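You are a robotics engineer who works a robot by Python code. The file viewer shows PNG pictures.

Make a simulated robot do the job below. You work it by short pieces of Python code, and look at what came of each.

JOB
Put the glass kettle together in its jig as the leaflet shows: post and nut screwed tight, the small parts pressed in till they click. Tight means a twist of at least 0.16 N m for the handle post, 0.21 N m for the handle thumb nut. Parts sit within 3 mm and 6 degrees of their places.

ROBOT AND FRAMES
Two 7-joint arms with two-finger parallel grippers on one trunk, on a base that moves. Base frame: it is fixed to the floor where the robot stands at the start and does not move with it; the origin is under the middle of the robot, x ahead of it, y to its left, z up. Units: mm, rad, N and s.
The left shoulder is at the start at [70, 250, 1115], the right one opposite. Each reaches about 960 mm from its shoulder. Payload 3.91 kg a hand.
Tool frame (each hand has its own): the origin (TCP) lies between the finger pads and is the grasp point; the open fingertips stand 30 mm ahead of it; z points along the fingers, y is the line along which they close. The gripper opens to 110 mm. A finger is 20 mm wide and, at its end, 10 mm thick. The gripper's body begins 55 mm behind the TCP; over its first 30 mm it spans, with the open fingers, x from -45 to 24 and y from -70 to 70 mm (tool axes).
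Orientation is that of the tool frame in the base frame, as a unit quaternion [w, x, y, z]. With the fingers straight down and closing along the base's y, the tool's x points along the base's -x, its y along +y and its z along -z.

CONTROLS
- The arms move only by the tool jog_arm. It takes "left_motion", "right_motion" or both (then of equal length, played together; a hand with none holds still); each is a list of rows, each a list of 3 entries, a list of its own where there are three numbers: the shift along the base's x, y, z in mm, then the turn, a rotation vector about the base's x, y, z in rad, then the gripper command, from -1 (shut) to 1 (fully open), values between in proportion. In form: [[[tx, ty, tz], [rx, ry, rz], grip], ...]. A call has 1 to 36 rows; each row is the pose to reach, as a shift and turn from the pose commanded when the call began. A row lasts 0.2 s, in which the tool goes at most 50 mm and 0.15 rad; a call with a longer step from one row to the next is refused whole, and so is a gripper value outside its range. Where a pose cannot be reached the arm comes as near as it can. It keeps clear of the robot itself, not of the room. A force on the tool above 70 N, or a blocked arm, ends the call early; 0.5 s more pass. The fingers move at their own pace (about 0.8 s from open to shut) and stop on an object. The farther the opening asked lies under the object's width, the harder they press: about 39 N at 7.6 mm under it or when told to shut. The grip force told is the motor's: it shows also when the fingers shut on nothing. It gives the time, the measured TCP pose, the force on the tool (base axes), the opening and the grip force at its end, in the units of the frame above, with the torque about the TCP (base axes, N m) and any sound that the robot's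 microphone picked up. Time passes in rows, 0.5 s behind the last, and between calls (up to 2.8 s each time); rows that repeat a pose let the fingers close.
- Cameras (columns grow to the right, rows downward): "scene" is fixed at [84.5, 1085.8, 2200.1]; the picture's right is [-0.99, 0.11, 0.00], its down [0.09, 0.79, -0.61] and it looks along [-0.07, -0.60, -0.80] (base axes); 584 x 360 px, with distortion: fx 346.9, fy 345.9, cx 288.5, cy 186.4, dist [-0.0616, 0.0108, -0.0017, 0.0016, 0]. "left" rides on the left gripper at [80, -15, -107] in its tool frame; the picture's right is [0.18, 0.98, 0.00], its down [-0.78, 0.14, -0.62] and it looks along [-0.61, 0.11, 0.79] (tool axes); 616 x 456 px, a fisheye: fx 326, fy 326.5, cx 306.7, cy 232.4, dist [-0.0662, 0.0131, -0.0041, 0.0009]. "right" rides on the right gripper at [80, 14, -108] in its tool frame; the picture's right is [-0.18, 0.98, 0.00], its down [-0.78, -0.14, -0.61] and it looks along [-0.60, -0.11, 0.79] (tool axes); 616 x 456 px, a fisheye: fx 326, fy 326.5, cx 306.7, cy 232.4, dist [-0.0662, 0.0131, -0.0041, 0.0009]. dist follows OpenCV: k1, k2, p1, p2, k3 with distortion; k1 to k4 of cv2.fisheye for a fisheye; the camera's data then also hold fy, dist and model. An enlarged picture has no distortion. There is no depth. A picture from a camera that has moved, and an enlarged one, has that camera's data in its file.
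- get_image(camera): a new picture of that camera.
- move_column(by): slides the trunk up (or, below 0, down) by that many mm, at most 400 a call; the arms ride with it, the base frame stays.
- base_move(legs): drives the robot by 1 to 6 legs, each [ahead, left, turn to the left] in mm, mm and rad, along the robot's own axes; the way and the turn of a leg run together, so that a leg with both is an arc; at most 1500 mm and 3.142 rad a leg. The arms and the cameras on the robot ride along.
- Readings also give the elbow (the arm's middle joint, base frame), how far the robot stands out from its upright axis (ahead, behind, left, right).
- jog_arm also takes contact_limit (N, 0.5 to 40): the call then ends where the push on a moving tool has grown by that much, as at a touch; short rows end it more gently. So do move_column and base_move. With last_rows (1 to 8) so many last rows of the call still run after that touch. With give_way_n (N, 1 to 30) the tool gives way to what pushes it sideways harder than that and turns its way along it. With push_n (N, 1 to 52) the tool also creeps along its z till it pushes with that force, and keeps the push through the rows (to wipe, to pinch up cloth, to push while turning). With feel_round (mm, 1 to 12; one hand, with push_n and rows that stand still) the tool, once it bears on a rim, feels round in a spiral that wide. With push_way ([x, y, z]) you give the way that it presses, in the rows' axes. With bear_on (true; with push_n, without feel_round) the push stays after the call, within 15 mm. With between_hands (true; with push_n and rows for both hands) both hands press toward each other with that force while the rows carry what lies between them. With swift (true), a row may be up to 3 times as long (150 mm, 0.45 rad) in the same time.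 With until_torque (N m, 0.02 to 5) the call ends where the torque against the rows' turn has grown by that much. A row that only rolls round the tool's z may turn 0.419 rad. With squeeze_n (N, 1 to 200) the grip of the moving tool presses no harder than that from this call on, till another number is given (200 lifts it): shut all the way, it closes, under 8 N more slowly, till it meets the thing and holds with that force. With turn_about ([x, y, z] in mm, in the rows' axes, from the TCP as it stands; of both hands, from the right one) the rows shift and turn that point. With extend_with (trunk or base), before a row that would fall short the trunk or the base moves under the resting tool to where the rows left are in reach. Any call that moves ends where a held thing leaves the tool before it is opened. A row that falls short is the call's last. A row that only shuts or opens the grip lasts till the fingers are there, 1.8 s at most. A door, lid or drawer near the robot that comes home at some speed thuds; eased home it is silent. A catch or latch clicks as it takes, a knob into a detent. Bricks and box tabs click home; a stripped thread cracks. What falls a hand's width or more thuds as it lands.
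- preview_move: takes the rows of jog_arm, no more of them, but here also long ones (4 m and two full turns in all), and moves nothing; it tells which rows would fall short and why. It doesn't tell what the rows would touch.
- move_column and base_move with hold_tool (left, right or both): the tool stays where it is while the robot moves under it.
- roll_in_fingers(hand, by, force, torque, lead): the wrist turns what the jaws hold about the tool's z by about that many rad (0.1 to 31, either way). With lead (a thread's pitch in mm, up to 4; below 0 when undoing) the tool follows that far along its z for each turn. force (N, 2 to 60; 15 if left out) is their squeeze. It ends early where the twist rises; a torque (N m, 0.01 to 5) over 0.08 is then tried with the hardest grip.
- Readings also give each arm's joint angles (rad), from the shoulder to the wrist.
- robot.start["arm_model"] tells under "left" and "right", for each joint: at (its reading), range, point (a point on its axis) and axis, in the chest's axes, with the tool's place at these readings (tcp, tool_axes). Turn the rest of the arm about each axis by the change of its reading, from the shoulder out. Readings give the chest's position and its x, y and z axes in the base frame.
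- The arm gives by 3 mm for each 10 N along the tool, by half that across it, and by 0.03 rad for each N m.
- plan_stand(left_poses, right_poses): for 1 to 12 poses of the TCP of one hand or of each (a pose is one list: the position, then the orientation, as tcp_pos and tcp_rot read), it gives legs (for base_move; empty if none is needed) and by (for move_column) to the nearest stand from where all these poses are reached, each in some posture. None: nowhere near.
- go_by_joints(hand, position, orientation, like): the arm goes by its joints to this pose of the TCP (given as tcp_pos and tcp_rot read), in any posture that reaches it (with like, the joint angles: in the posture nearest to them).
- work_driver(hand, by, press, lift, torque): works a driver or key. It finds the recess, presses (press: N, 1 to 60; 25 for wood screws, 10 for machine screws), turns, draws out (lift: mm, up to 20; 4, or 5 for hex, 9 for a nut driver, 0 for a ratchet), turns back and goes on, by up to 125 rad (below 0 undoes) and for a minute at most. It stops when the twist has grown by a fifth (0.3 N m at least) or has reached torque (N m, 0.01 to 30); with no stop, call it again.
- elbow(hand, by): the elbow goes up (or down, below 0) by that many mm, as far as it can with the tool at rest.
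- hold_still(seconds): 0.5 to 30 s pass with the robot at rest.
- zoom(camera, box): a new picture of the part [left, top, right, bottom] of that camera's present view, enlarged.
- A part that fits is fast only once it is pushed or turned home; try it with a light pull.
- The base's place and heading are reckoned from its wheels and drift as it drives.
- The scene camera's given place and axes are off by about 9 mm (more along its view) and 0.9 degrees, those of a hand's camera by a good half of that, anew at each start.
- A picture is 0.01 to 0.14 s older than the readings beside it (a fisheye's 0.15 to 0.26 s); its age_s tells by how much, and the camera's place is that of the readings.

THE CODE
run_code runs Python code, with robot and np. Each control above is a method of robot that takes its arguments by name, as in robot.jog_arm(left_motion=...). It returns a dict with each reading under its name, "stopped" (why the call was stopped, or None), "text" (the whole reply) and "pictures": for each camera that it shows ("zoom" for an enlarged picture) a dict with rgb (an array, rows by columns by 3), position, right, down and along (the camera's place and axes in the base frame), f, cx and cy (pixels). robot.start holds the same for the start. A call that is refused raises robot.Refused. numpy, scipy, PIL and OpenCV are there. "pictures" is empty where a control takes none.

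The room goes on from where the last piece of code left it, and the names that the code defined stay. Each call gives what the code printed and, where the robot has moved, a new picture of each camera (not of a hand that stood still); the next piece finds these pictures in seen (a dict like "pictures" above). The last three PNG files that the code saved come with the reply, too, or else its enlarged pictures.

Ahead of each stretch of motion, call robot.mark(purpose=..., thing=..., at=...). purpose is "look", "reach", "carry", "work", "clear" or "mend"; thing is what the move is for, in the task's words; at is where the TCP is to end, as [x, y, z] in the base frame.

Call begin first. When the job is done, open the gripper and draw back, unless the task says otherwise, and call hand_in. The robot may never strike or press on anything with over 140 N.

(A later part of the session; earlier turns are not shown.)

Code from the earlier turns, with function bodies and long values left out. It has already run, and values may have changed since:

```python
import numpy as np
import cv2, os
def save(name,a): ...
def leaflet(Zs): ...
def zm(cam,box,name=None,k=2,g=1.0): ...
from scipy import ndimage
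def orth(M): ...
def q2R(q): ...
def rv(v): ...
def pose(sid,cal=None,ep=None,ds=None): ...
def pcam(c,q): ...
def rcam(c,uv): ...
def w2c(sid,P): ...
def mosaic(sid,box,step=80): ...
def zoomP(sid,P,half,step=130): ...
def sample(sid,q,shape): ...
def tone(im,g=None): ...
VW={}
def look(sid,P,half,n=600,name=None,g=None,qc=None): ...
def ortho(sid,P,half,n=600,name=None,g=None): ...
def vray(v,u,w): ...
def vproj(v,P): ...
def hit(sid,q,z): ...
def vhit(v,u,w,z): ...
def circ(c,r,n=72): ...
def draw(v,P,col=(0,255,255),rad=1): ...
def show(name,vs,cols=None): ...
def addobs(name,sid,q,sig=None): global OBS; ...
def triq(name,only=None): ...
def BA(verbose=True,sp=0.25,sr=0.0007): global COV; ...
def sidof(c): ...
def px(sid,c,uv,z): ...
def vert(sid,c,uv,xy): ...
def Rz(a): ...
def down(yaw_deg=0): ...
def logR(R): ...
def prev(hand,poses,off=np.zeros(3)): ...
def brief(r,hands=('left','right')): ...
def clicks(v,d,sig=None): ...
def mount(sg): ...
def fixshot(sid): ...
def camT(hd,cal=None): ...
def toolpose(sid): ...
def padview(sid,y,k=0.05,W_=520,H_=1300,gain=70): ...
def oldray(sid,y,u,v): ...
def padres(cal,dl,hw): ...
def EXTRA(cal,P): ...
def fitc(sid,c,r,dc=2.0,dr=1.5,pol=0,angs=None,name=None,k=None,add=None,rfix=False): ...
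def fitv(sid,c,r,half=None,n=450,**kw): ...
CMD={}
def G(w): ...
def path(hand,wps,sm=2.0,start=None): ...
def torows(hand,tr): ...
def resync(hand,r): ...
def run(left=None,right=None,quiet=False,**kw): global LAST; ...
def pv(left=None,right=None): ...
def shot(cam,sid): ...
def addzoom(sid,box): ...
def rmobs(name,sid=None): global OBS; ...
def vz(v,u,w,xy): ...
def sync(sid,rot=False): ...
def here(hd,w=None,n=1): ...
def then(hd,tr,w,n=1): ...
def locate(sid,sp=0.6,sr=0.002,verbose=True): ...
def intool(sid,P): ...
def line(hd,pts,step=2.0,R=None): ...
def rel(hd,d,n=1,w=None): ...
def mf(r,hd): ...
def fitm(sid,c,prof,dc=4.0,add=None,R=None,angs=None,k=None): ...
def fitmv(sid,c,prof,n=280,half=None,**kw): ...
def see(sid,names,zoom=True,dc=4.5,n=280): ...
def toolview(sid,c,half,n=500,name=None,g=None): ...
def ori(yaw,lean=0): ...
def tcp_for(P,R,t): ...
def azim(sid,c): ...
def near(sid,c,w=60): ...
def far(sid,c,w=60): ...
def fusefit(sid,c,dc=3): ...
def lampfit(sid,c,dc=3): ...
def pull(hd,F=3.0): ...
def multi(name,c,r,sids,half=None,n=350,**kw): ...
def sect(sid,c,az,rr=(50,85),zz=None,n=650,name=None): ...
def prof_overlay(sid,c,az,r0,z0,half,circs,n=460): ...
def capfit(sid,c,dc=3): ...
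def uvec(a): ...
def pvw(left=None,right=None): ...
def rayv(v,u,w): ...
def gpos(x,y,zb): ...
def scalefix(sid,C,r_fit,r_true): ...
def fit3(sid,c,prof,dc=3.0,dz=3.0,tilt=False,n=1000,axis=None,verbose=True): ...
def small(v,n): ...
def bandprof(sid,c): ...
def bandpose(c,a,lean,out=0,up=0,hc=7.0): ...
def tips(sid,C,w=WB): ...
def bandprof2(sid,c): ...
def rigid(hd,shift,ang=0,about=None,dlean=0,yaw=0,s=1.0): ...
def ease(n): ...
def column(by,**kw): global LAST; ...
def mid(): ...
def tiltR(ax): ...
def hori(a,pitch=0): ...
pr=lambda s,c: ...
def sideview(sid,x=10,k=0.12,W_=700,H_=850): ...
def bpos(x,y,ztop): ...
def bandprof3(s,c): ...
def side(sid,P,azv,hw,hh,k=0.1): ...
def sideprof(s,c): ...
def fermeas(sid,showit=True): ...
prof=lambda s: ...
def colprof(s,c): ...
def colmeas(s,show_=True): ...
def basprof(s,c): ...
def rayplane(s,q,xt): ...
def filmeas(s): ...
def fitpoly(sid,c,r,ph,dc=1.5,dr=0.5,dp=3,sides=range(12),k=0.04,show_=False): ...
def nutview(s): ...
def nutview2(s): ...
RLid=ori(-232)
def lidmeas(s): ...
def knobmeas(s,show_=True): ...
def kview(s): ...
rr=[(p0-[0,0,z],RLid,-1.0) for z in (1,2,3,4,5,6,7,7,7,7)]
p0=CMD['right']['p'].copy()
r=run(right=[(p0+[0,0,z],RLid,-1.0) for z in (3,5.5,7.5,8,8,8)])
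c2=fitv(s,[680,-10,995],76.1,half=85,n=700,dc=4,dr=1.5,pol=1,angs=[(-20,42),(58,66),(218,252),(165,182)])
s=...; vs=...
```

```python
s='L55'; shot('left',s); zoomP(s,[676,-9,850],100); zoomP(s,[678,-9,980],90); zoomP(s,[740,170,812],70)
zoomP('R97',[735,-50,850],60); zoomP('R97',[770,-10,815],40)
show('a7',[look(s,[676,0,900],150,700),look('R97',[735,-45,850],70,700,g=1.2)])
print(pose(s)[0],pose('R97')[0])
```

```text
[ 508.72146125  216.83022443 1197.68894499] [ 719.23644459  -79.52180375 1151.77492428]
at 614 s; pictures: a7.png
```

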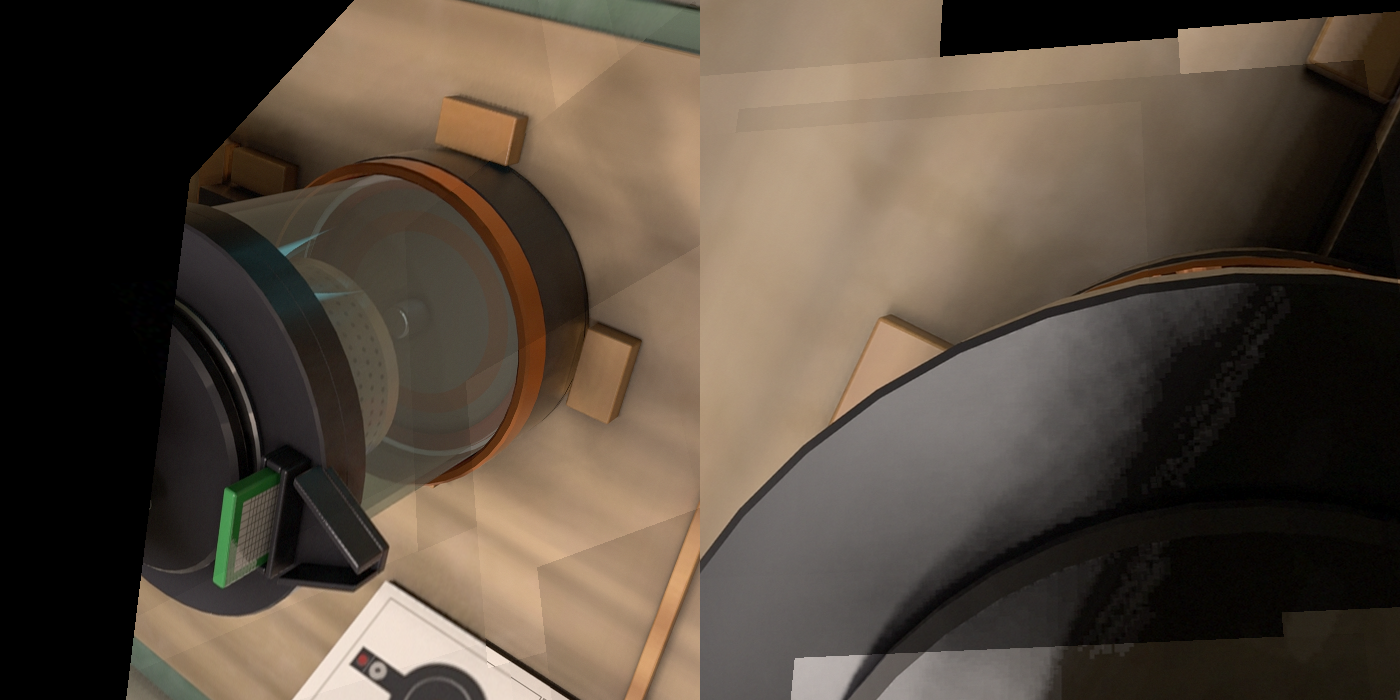

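```python
s='L55'; az=azim(s,[676,-9,850]); print(az)
A=lambda a,b:[(az+a,az+b)]
vs=[]
vs.append(fitv(s,[676,-9,810],76,half=90,n=460,dc=4,dr=0.1,pol=1,angs=A(-20,45)+A(62,72),rfix=True))
vs.append(fitv(s,[676,-9,867.3],76,half=90,n=460,dc=4,dr=0.1,pol=0,angs=A(-95,95),rfix=True))
vs.append(fitv(s,[676,-9,853.4],76,half=90,n=460,dc=4,dr=0.1,pol=0,angs=A(-70,70),rfix=True))
vs.append(fitv(s,[677,-9,996],75.3,half=90,n=460,dc=4,dr=0.1,pol=0,angs=A(-125,-65)+A(-10,70),rfix=True))
vs.append(fitv(s,[677,-9,976.8],76,half=90,n=460,dc=4,dr=0.1,pol=0,angs=A(-10,65),rfix=True))
vs.append(fitv(s,[677,-9,998.6],50.7,half=60,n=460,dc=4,dr=0.1,pol=0,angs=A(-20,65),rfix=True))
show('a7',vs,3)
```

```text
126.52834604344126
L55 [677.    -8.87 810.  ] r 76.00
L55 [677.9   -9.41 867.3 ] r 76.00
L55 [677.66  -7.71 853.4 ] r 76.00
L55 [679.36  -6.81 996.  ] r 75.30
L55 [679.61  -7.34 976.8 ] r 76.00
L55 [680.26  -8.25 998.6 ] r 50.70
at 614 s; pictures: a7.png
```

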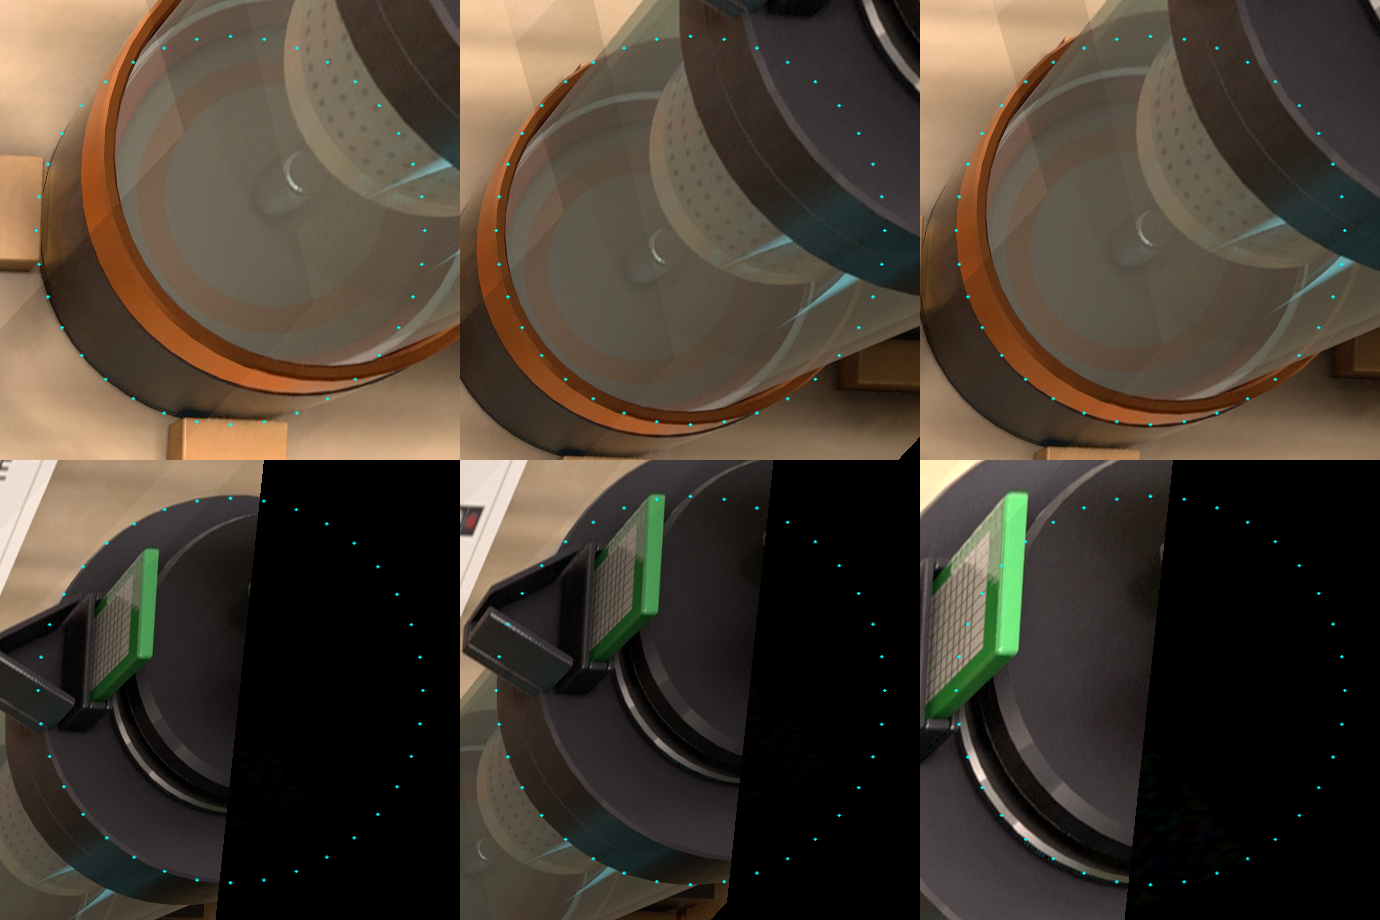

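```python
def shift2(sa,sb,P,half,k=0.1):
    n=int(2*half/k); a=ortho(sa,P,half,n)['im'].astype(np.float32); b=ortho(sb,P,half,n)['im'].astype(np.float32)
    f=lambda x:(ndimage.gaussian_filter(x.mean(-1),6)-ndimage.gaussian_filter(x.mean(-1),30)).astype(np.float32)
    a_,b_=f(a),f(b); m=int(5/k); res=cv2.matchTemplate(b_,a_[m:-m,m:-m],cv2.TM_CCOEFF_NORMED); iy,ix=np.unravel_index(res.argmax(),res.shape)
    return np.array([-(iy-m)*k,-(ix-m)*k]).round(2),round(float(res.max()),2),a.astype(np.uint8),b.astype(np.uint8)
ims=[]
for nm,P,h in(('slot end',[660,55,1005],16),('spout',[680,80,1000],22),('jig +y',[679,80,825],26),('jig -x',[588,-6,825],26),('band',[635,52,860],26),('plate knob',[676,-9,855],18),('stick',[720,136,812],22),('leaflet',[865,30,820],30)):
    d,c,a,b=shift2('L54','L55',np.array(P,float),h); print(nm,d,c); ims.append(np.vstack([cv2.resize(a,(170,170)),cv2.resize(b,(170,170))]))
show('a7',ims)
print(pose('L54')[0],pose('L55')[0],logR(pose('L55')[1]@pose('L54')[1].T))
```

```text
slot end [5.  0.4] 0.5
spout [5.  1.5] 0.3
jig +y [1.  1.5] 0.95
jig -x [1.  1.3] 0.99
band [1.2 1. ] 0.95
plate knob [1.2 0.8] 0.47
stick [0.7 1.4] 0.97
leaflet [0.7 1.9] 0.98
[ 506.4312219   215.61975495 1197.79712715] [ 508.72146125  216.83022443 1197.68894499] [-0.00000719  0.00181832  0.00174296]
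at 614 s; pictures: a7.png
```

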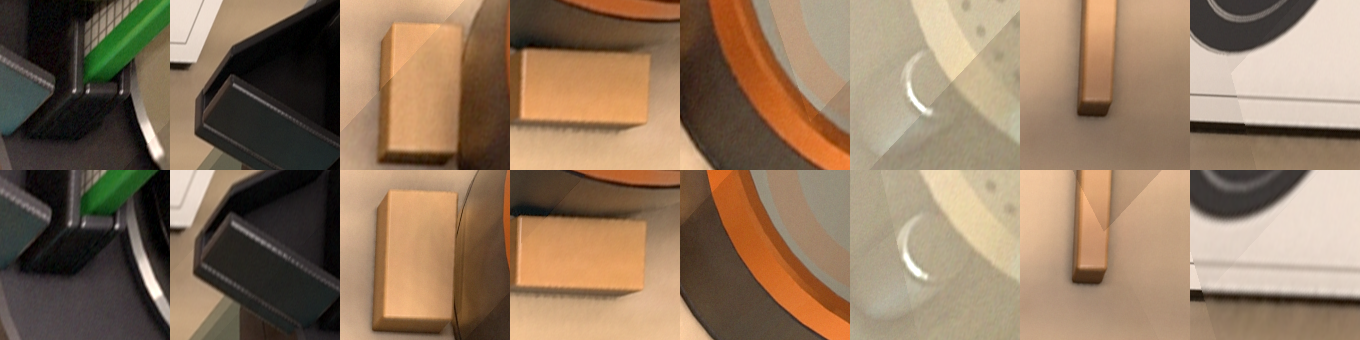

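```python
def shift3(sa,sb,P,half,m_=10,k=0.1):
    n=int(2*(half+m_)/k); a=ortho(sa,P,half+m_,n)['im'].astype(np.float32); b=ortho(sb,P,half+m_,n)['im'].astype(np.float32)
    f=lambda x:(ndimage.gaussian_filter(np.log(x.mean(-1)+15),4)-ndimage.gaussian_filter(np.log(x.mean(-1)+15),25)).astype(np.float32)
    a_,b_=f(a),f(b); m=int(m_/k); res=cv2.matchTemplate(b_,a_[m:-m,m:-m],cv2.TM_CCOEFF_NORMED); iy,ix=np.unravel_index(res.argmax(),res.shape)
    return np.array([-(iy-m)*k,-(ix-m)*k]).round(2),round(float(res.max()),2),a.astype(np.uint8),b.astype(np.uint8)
for nm,P,h in(('slot end',[660,55,1005],10),('spout',[675,80,1000],16),('collar edge',[630,50,990],14),('basket bottom',[650,22,915],14),('glass side',[735,30,920],14)):
    d,c,a,b=shift3('L54','L55',np.array(P,float),h); print(nm,d,c)
show('a7',[ortho('L54',[660,40,996],70,700,g=1.4),ortho('L55',[660.9,41.4,996],70,700,g=1.4)])
show('a8',[side('L54',[676.2,-9.3,910],az+180,110,120,0.32),side('L55',[677.1,-7.9,910],az+180,110,120,0.32)])
```

```text
slot end [7.  0.7] 0.84
spout [7.8 0.4] 0.91
collar edge [4.8 0.3] 0.94
basket bottom [7.1 1.4] 0.62
glass side [10.   0.1] 0.89
at 614 s; pictures: a7.png, a8.png
```

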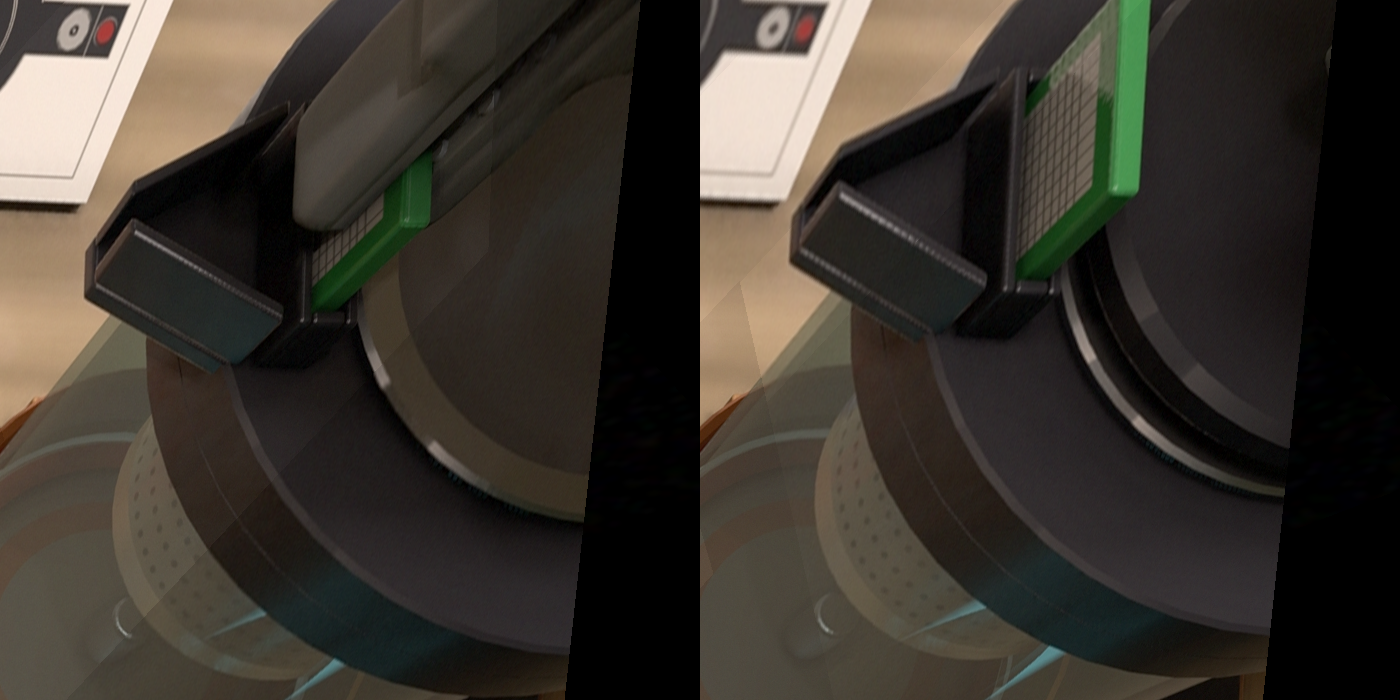

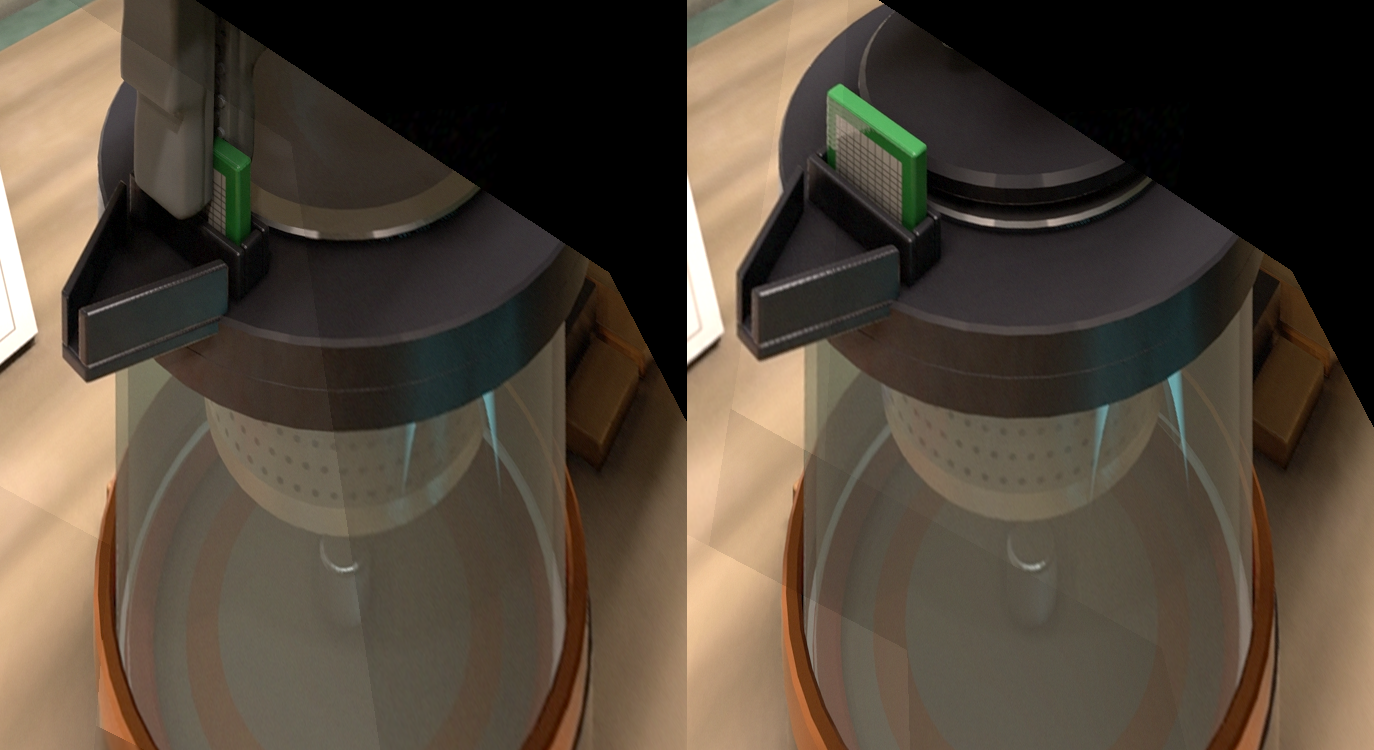

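```python
def sil(s,c,r,zs,sgn,w=6,k=0.05):
    "lateral place of an upright cylinder's edge; returns the axis' lateral offset (to the viewer's right) at each height"
    p,_=pose(s); c=np.array(c,float); D=np.linalg.norm(c-p[:2]); e=(c-p[:2])/D; n=np.array([e[1],-e[0]]); out=[]
    a0=np.arcsin(r/D)*sgn; L=np.sqrt(D*D-r*r); t=np.arange(-w,w,k); a=a0+t/L
    xy=p[:2]+L*(np.cos(a)[:,None]*e+np.sin(a)[:,None]*n)
    for z in zs:
        zz=z+np.linspace(-2,2,9); P=np.concatenate([np.c_[xy,0*t+z_] for z_ in zz])
        im=np.log(sample(s,w2c(s,P),(9,len(t))).mean(0)+12); g=np.linalg.norm(ndimage.gaussian_filter1d(im,6,axis=0,order=1),axis=1)
        out.append(round(float(t[g[15:-15].argmax()+15]/np.cos(a0)),2))
    return out
for s in('L55','L54'):
    c=[676.2,-9.3]
    print(s,'glass L',sil(s,c,69.6,[885,900,915,930,945],-1),'glass R',sil(s,c,69.6,[885,900,915,930,945],1))
    print('   collar L',sil(s,c,76,[981,985,990],-1,w=7),'band L',sil(s,c,76,[858,862],-1),'band R',sil(s,c,76,[858,862],1),'base R',sil(s,c,76,[835,845],1))
show('a7',[ortho('R86',[676,-60,996],130,700,g=1.4),ortho('R86',[676,-60,838.4],130,700,g=1.4)])
```

```text
L55 glass L [-2.48, -2.43, -2.27, -2.22, 2.94] glass R [-1.81, -2.06, -2.22, -2.17, -2.17]
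   collar L [4.21, 4.21, -2.75] band L [4.15, 4.15] band R [-1.19, -1.4] base R [-3.32, -1.35]
L54 glass L [-0.93, -0.93, -1.03, -1.14, 0.98] glass R [-0.21, -0.46, -0.72, -0.72, 0.72]
   collar L [2.18, 1.51, 0.57] band L [0.99, 0.73] band R [-1.3, 0.21] base R [-0.62, -0.78]
at 614 s; pictures: a7.png
```

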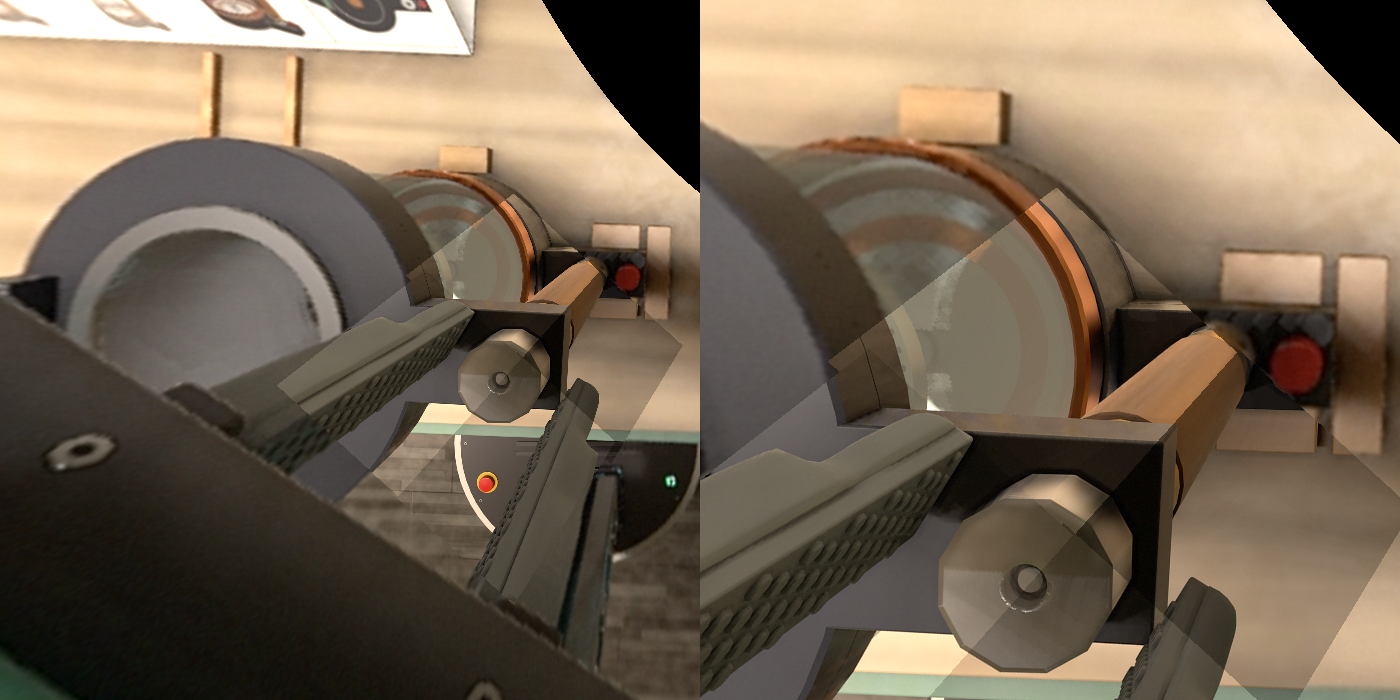

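```python
def edgeline(s,P0,P1,w=3.0,n=14,k=0.05,pol=0):
    P0=np.array(P0,float);P1=np.array(P1,float); e=(P1-P0)/np.linalg.norm(P1-P0); nn=np.array([-e[1],e[0],0]); t=np.arange(-w,w,k); pts=[]
    for u in np.linspace(0,1,n):
        c=P0+(P1-P0)*u; P=np.concatenate([c+e*d+t[:,None]*nn for d in np.linspace(-0.8,0.8,5)])
        im=np.log(sample(s,w2c(s,P),(5,len(t))).mean(0)+12); g=ndimage.gaussian_filter1d(im,4,axis=0,order=1); g=np.linalg.norm(g,axis=1) if pol==0 else pol*g.sum(1)
        pts.append(c+t[g[10:-10].argmax()+10]*nn)
    pts=np.array(pts); a=(pts-P0)@e; b=(pts-P0)@nn; ok=np.ones(n,bool)
    for it in range(4):
        co=np.polyfit(a[ok],b[ok],1); rs=b-np.polyval(co,a); ok=np.abs(rs)<max(0.12,2*np.median(np.abs(rs)))
    return pts,co,P0,e,nn,float(np.std(rs[ok]))
def xat(L,y):
    pts,co,P0,e,nn,sd=L; A=P0+nn*co[1]; d=e+nn*co[0]; return A[0]+d[0]*(y-A[1])/d[1], np.degrees(np.arctan(d[0]/d[1])), sd
for s,z in(('R79',994.3),('R83',993.8),('R84',995),('R85',995),('R86',995),('R97',995.8)):
    v=ortho(s,[674,-105,z],45,460,g=1.5); VW[s+'t']=v
show('a7',[VW[s+'t'] for s in('R79','R83','R84','R85','R86','R97')],3)
show('a8',[ortho(s,[672,-125,838.4],55,460,g=1.5) for s in('R79','R83','R84','R85','R86','R97')],3)
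```

```text
at 614 s; pictures: a7.png, a8.png
```

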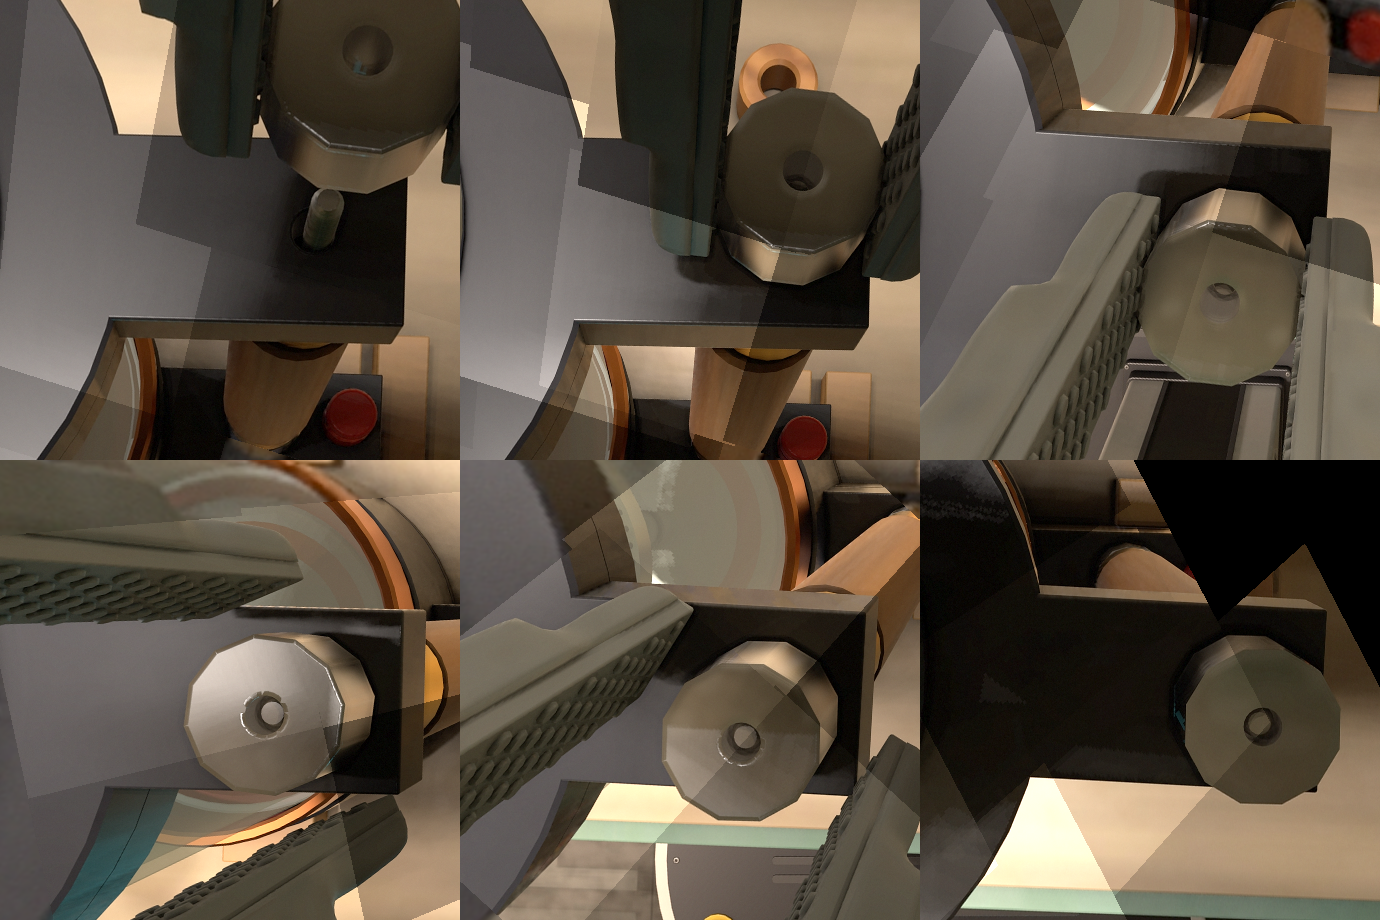

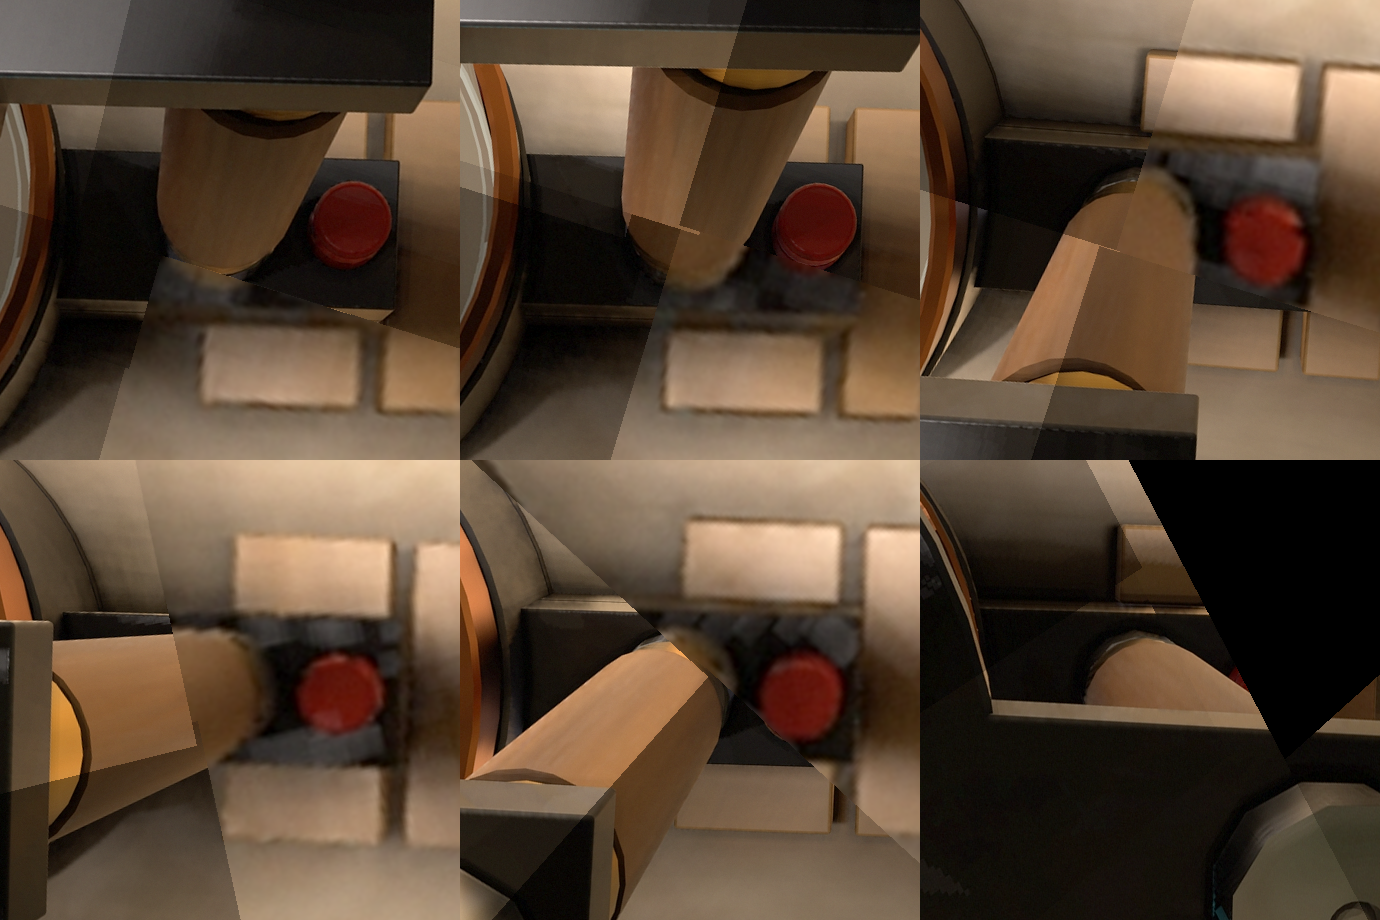

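```python
s='R97'; zoomP(s,[690,-110,838],40); zoomP(s,[672,-121,1010],25)
zt=995.8
La=edgeline(s,[692.3,-86,zt],[690,-135,zt],w=1.6,pol=0); Lb=edgeline(s,[656.7,-84,zt],[655.2,-113,zt],w=1.6)
Lf=edgeline(s,[691.5,-88,838.4],[691,-135,838.4],w=1.5)
print('tab +x edge',xat(La,-121.5),'tab -x edge',xat(Lb,-121.5),'foot +x edge',xat(Lf,-121.5))
st=fitv(s,[672,-121.5,zt+14],2.0,half=8,n=460,dc=2.5,dr=0.3,pol=0)
v1=ortho(s,[674,-105,zt],40,700,g=1.6); draw(v1,La[0],rad=2); draw(v1,Lb[0],rad=2)
v2=ortho(s,[685,-105,838.4],40,700,g=1.6); draw(v2,Lf[0],rad=2)
pc=fitv(s,[672,-121.5,850.3],13.4,half=20,n=460,dc=3,dr=0.1,pol=0,angs=near(s,[672,-121,850],60),rfix=True)
bb=fitv(s,[676.2,-9.3,867.4],76,half=85,n=460,dc=3,dr=0.1,pol=0,angs=[(-72,-45)],rfix=True)
show('a7',[v1,v2]); show('a8',[st,pc,bb])
```

```text
tab +x edge (np.float64(690.7360618470916), np.float64(3.07072402593439), 0.012422366803413229) tab -x edge (np.float64(654.8241610734026), np.float64(3.1666991944728675), 0.013839174937525223) foot +x edge (np.float64(690.5040312698884), np.float64(1.5515269394441815), 0.0262968203962241)
R97 [ 672.18 -122.15 1009.8 ] r 2.00
R97 [ 672.82 -121.73  850.3 ] r 13.40
R97 [677.1   -6.24 867.4 ] r 76.00
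at 614 s; pictures: a7.png, a8.png
```

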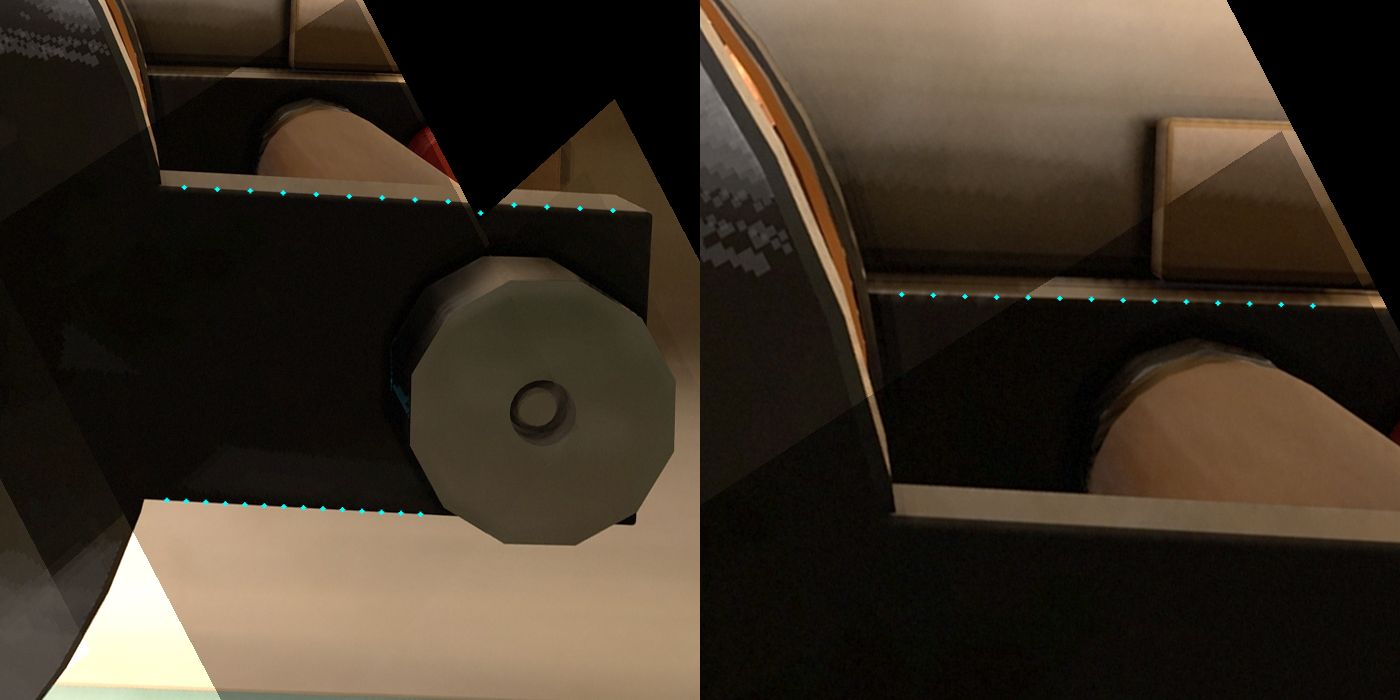

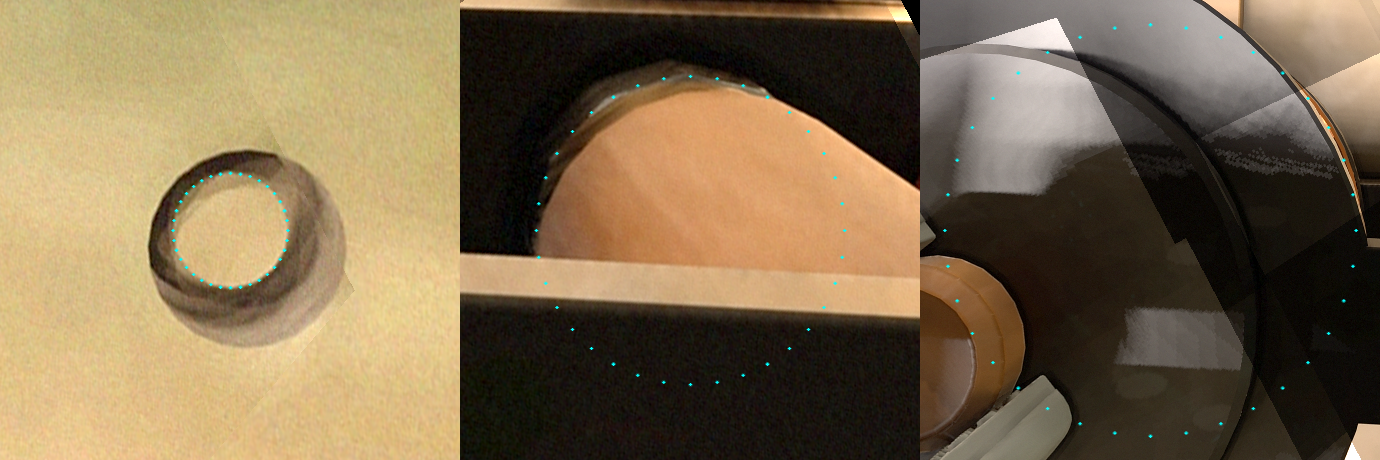

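```python
def topmeas(s,quiet=False):
    shot('right',s); pt,Rt=toolpose(s); zoomP(s,[678,-10,1000],85); zoomP(s,[690,-110,838],40); zoomP(s,[672,-121,1005],35)
    return topfit(s)
def topfit(s):
    pt,Rt=toolpose(s)
    v=fit3(s,[677,-9,995.5],[(75.2,0,0,[(-70,0)]),(76,-0.8,0,[(-70,20)]),(75.7,-0.4,0,[(25,75),(150,250)])],dc=4,dz=3,n=1000,verbose=False); C=v['C']; zt=C[2]
    st=fitc(s,[672,-121.8,zt+14],2.0,dc=3,dr=0.2,pol=0)[0]
    e=(C-st)[:2]; e/=np.linalg.norm(e); n_=np.array([e[1],-e[0]]); Q=lambda a,b:[*(st[:2]+e*a+n_*b),zt]
    La=edgeline(s,Q(36,18.3),Q(-13,18.5),w=1.6); Lb=edgeline(s,Q(38,-17.7),Q(10,-17.5),w=1.6)
    Lf=edgeline(s,[st[0]+19.3,-88,zt-157.4],[st[0]+18,-135,zt-157.4],w=2.0)
    ya=(xat(La,st[1])[1]+xat(Lb,st[1])[1])/2; off=(xat(La,st[1])[0]+xat(Lb,st[1])[0])/2-st[0]; yf=xat(Lf,st[1])[1]
    nom=st[:2]+112*np.array([np.sin(np.radians(yf)),np.cos(np.radians(yf))])
    nut=fitpoly(s,[st[0],st[1],zt+16],13.3,NUTPH,dc=1.0,dr=0.5,dp=3)
    lid=pt+Rt@[0.47,0,38.5]
    print('tab yaw %.2f foot yaw %.2f (sd %.2f) rel %.2f; tab off stud %.2f'%(ya,yf,xat(Lf,0)[2],ya-yf,off)); print('collar-nominal',(C[:2]-nom).round(2),'lid-nominal',(lid[:2]-nom).round(2),'lid above collar %.1f'%(lid[2]-zt),'stud',st.round(2))
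    v1=ortho(s,[674,-105,zt],40,460,g=1.6); draw(v1,La[0],rad=2); draw(v1,Lb[0],rad=2); v2=ortho(s,[685,-105,zt-157.4],40,460,g=1.6); draw(v2,Lf[0],rad=2)
    show('a7',[v1,v2,nut]); return C,st,nom
NUTPH=0.0
_=topfit('R97')
robot.mark(purpose="mend",thing="top collar",at=[672.5,-9.8,1047])
p0=CMD['right']['p'].copy()
r=run(right=line('right',[p0+[-1.5,0,-1.2],p0+[-6.0,0.1,-1.2]],1.0)+[(p0+[-6.0,0.1,-1.2],RLid,-1.0)]*2,contact_limit=6); print(mf(r,'right'))
_=topmeas('R98')
```

```text
R97 [ 672.27 -122.1  1011.86] apothem 13.55 phase -1.3
tab yaw 3.10 foot yaw 1.57 (sd 0.02) rel 1.53; tab off stud 0.57
collar-nominal [3.47 1.45] lid-nominal [ 5.62 -0.07] lid above collar 14.1 stud [ 672.21 -122.13 1009.86]
right rows 9 meas-cmd [ 2.2  1.8 -1. ] [-0.0018 -0.0036  0.0008]
t=615.7 stopped=None
 right p=[ 676.2   -9.2 1047.4] F=[ 3.   1.3 -1.5] M=[ 0.09 -0.16  0.09] w=28.6 gf=22.9
  >> right joints allow a turn about the tool's z of: [0.524, -5.411]
[3.14, 0.99, -0.95]
R98 [ 672.46 -122.49 1012.14] apothem 13.55 phase -1.1
tab yaw 3.02 foot yaw 1.79 (sd 0.02) rel 1.23; tab off stud 0.54
collar-nominal [2.71 1.46] lid-nominal [ 0.56 -0.11] lid above collar 12.5 stud [ 672.4  -122.5  1010.14]
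at 616 s; pictures: scene, right, a7.png
```

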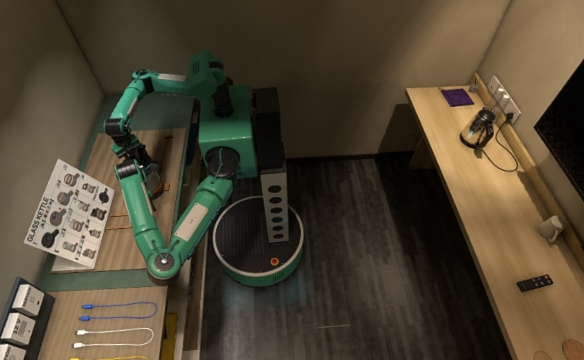

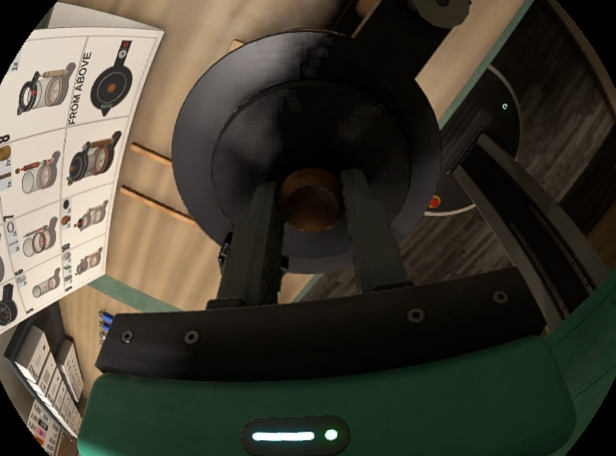

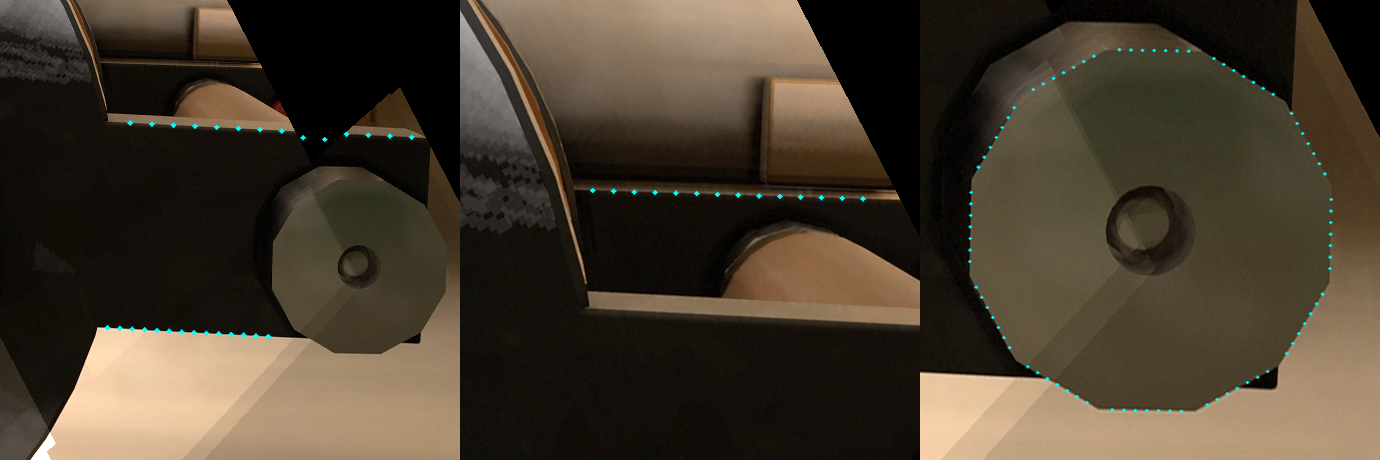

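```python
p0=CMD['right']['p'].copy()
r=run(right=line('right',[p0+[-2.4,0.1,0]],0.6)+[(p0+[-2.4,0.1,0],RLid,-1.0)]*3,contact_limit=4); print(mf(r,'right'))
_=topmeas('R99')
def postview(s,st): 
    return ortho(s,[st[0]+0.4,st[1]+0.4,st[2]-159.5],18,460,g=1.8)
show('a8',[postview('R97',np.array([672.21,-122.13,1009.86])),postview('R98',np.array([672.4,-122.5,1010.14])),postview('R99',_[1])])
```

```text
right rows 8 meas-cmd [ 1.4  1.5 -1.6] [ 0.     -0.0045  0.0008]
t=617.5 stopped=None
 right p=[ 673.    -9.4 1046.8] F=[3.8 2.9 1.4] M=[ 0.1  -0.14  0.07] w=28.6 gf=23.4
  >> right joints allow a turn about the tool's z of: [0.524, -5.411]
[3.85, 2.63, 0.88]
R99 [ 671.74 -122.57 1012.05] apothem 13.56 phase -0.2
tab yaw 1.28 foot yaw 1.82 (sd 0.02) rel -0.55; tab off stud 0.58
collar-nominal [-0.53  1.59] lid-nominal [-2.56 -0.07] lid above collar 12.1 stud [ 671.7  -122.62 1010.05]
at 618 s; pictures: scene, right, a7.png, a8.png
```

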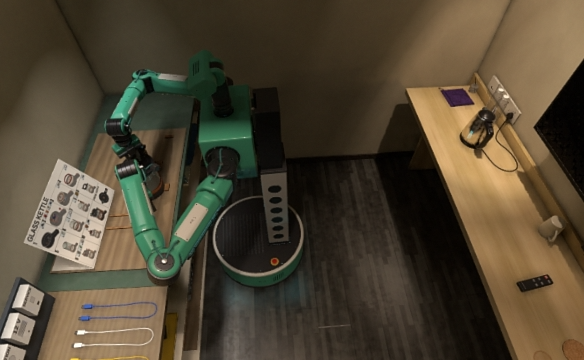

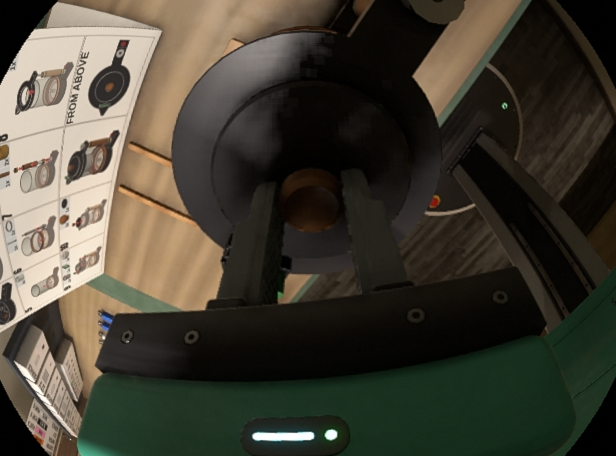

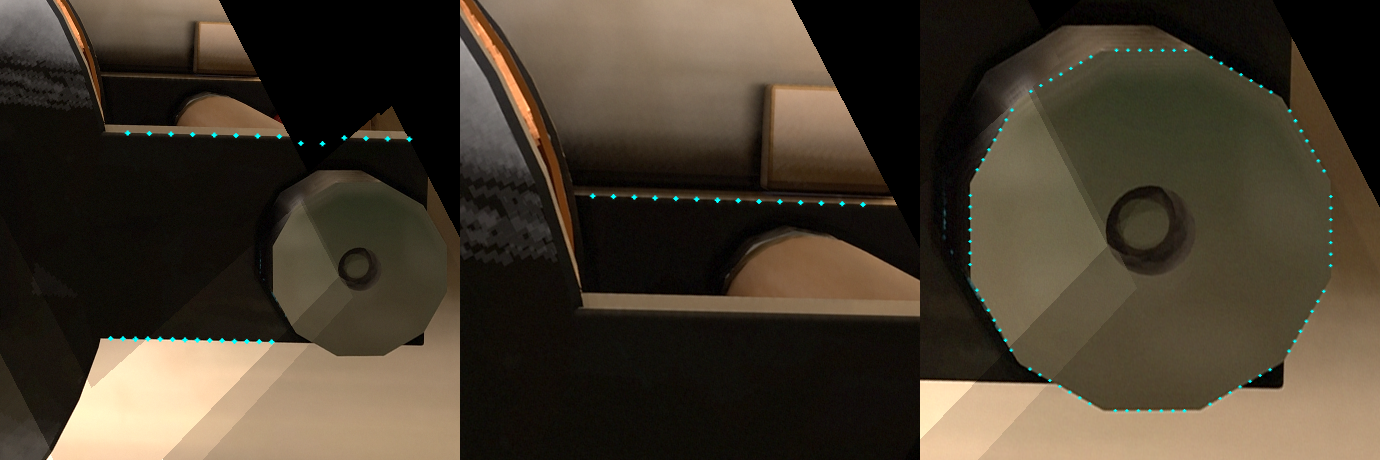

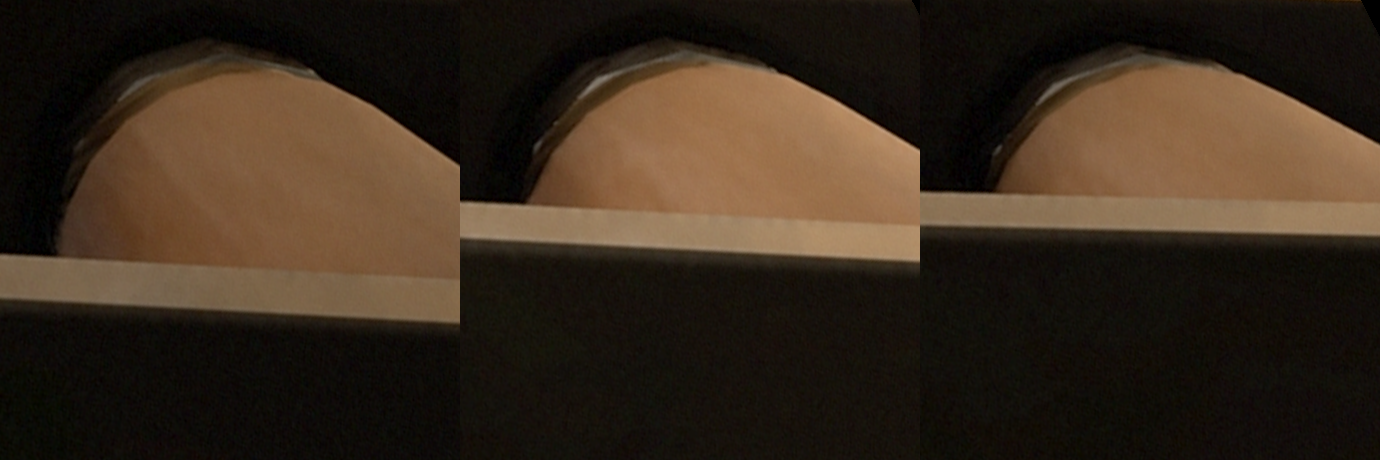

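```python
robot.mark(purpose="carry",thing="lid",at=[675.5,-9.5,1046])
p0=CMD['right']['p'].copy(); d=np.array([2.8,0.8,0])
r=run(right=line('right',[p0+d],1.0)+[(p0+d,RLid,-1.0)]+[(p0+d-[0,0,z],RLid,-1.0) for z in(0.8,1.6,1.6,1.6)]); print(mf(r,'right'))
_=topmeas('R100')
```

```text
right rows 8 meas-cmd [ 0.  -0.6 -1. ] [ 0.0018 -0.0009 -0.0036]
t=619.2 stopped=None
 right p=[ 674.4  -10.7 1045.8] F=[-0.2 -0.1  0.1] M=[ 0.05 -0.01 -0.01] w=28.6 gf=23.1
  >> right joints allow a turn about the tool's z of: [0.524, -5.411]
[-0.3, 0.07, 0.65]
R100 [ 672.07 -122.01 1011.66] apothem 13.55 phase 0.3
tab yaw 1.28 foot yaw 1.70 (sd 0.02) rel -0.42; tab off stud 0.51
collar-nominal [-0.47  1.62] lid-nominal [-1.08  0.16] lid above collar 11.2 stud [ 672.05 -122.06 1009.66]
at 619 s; pictures: scene, a7.png
```

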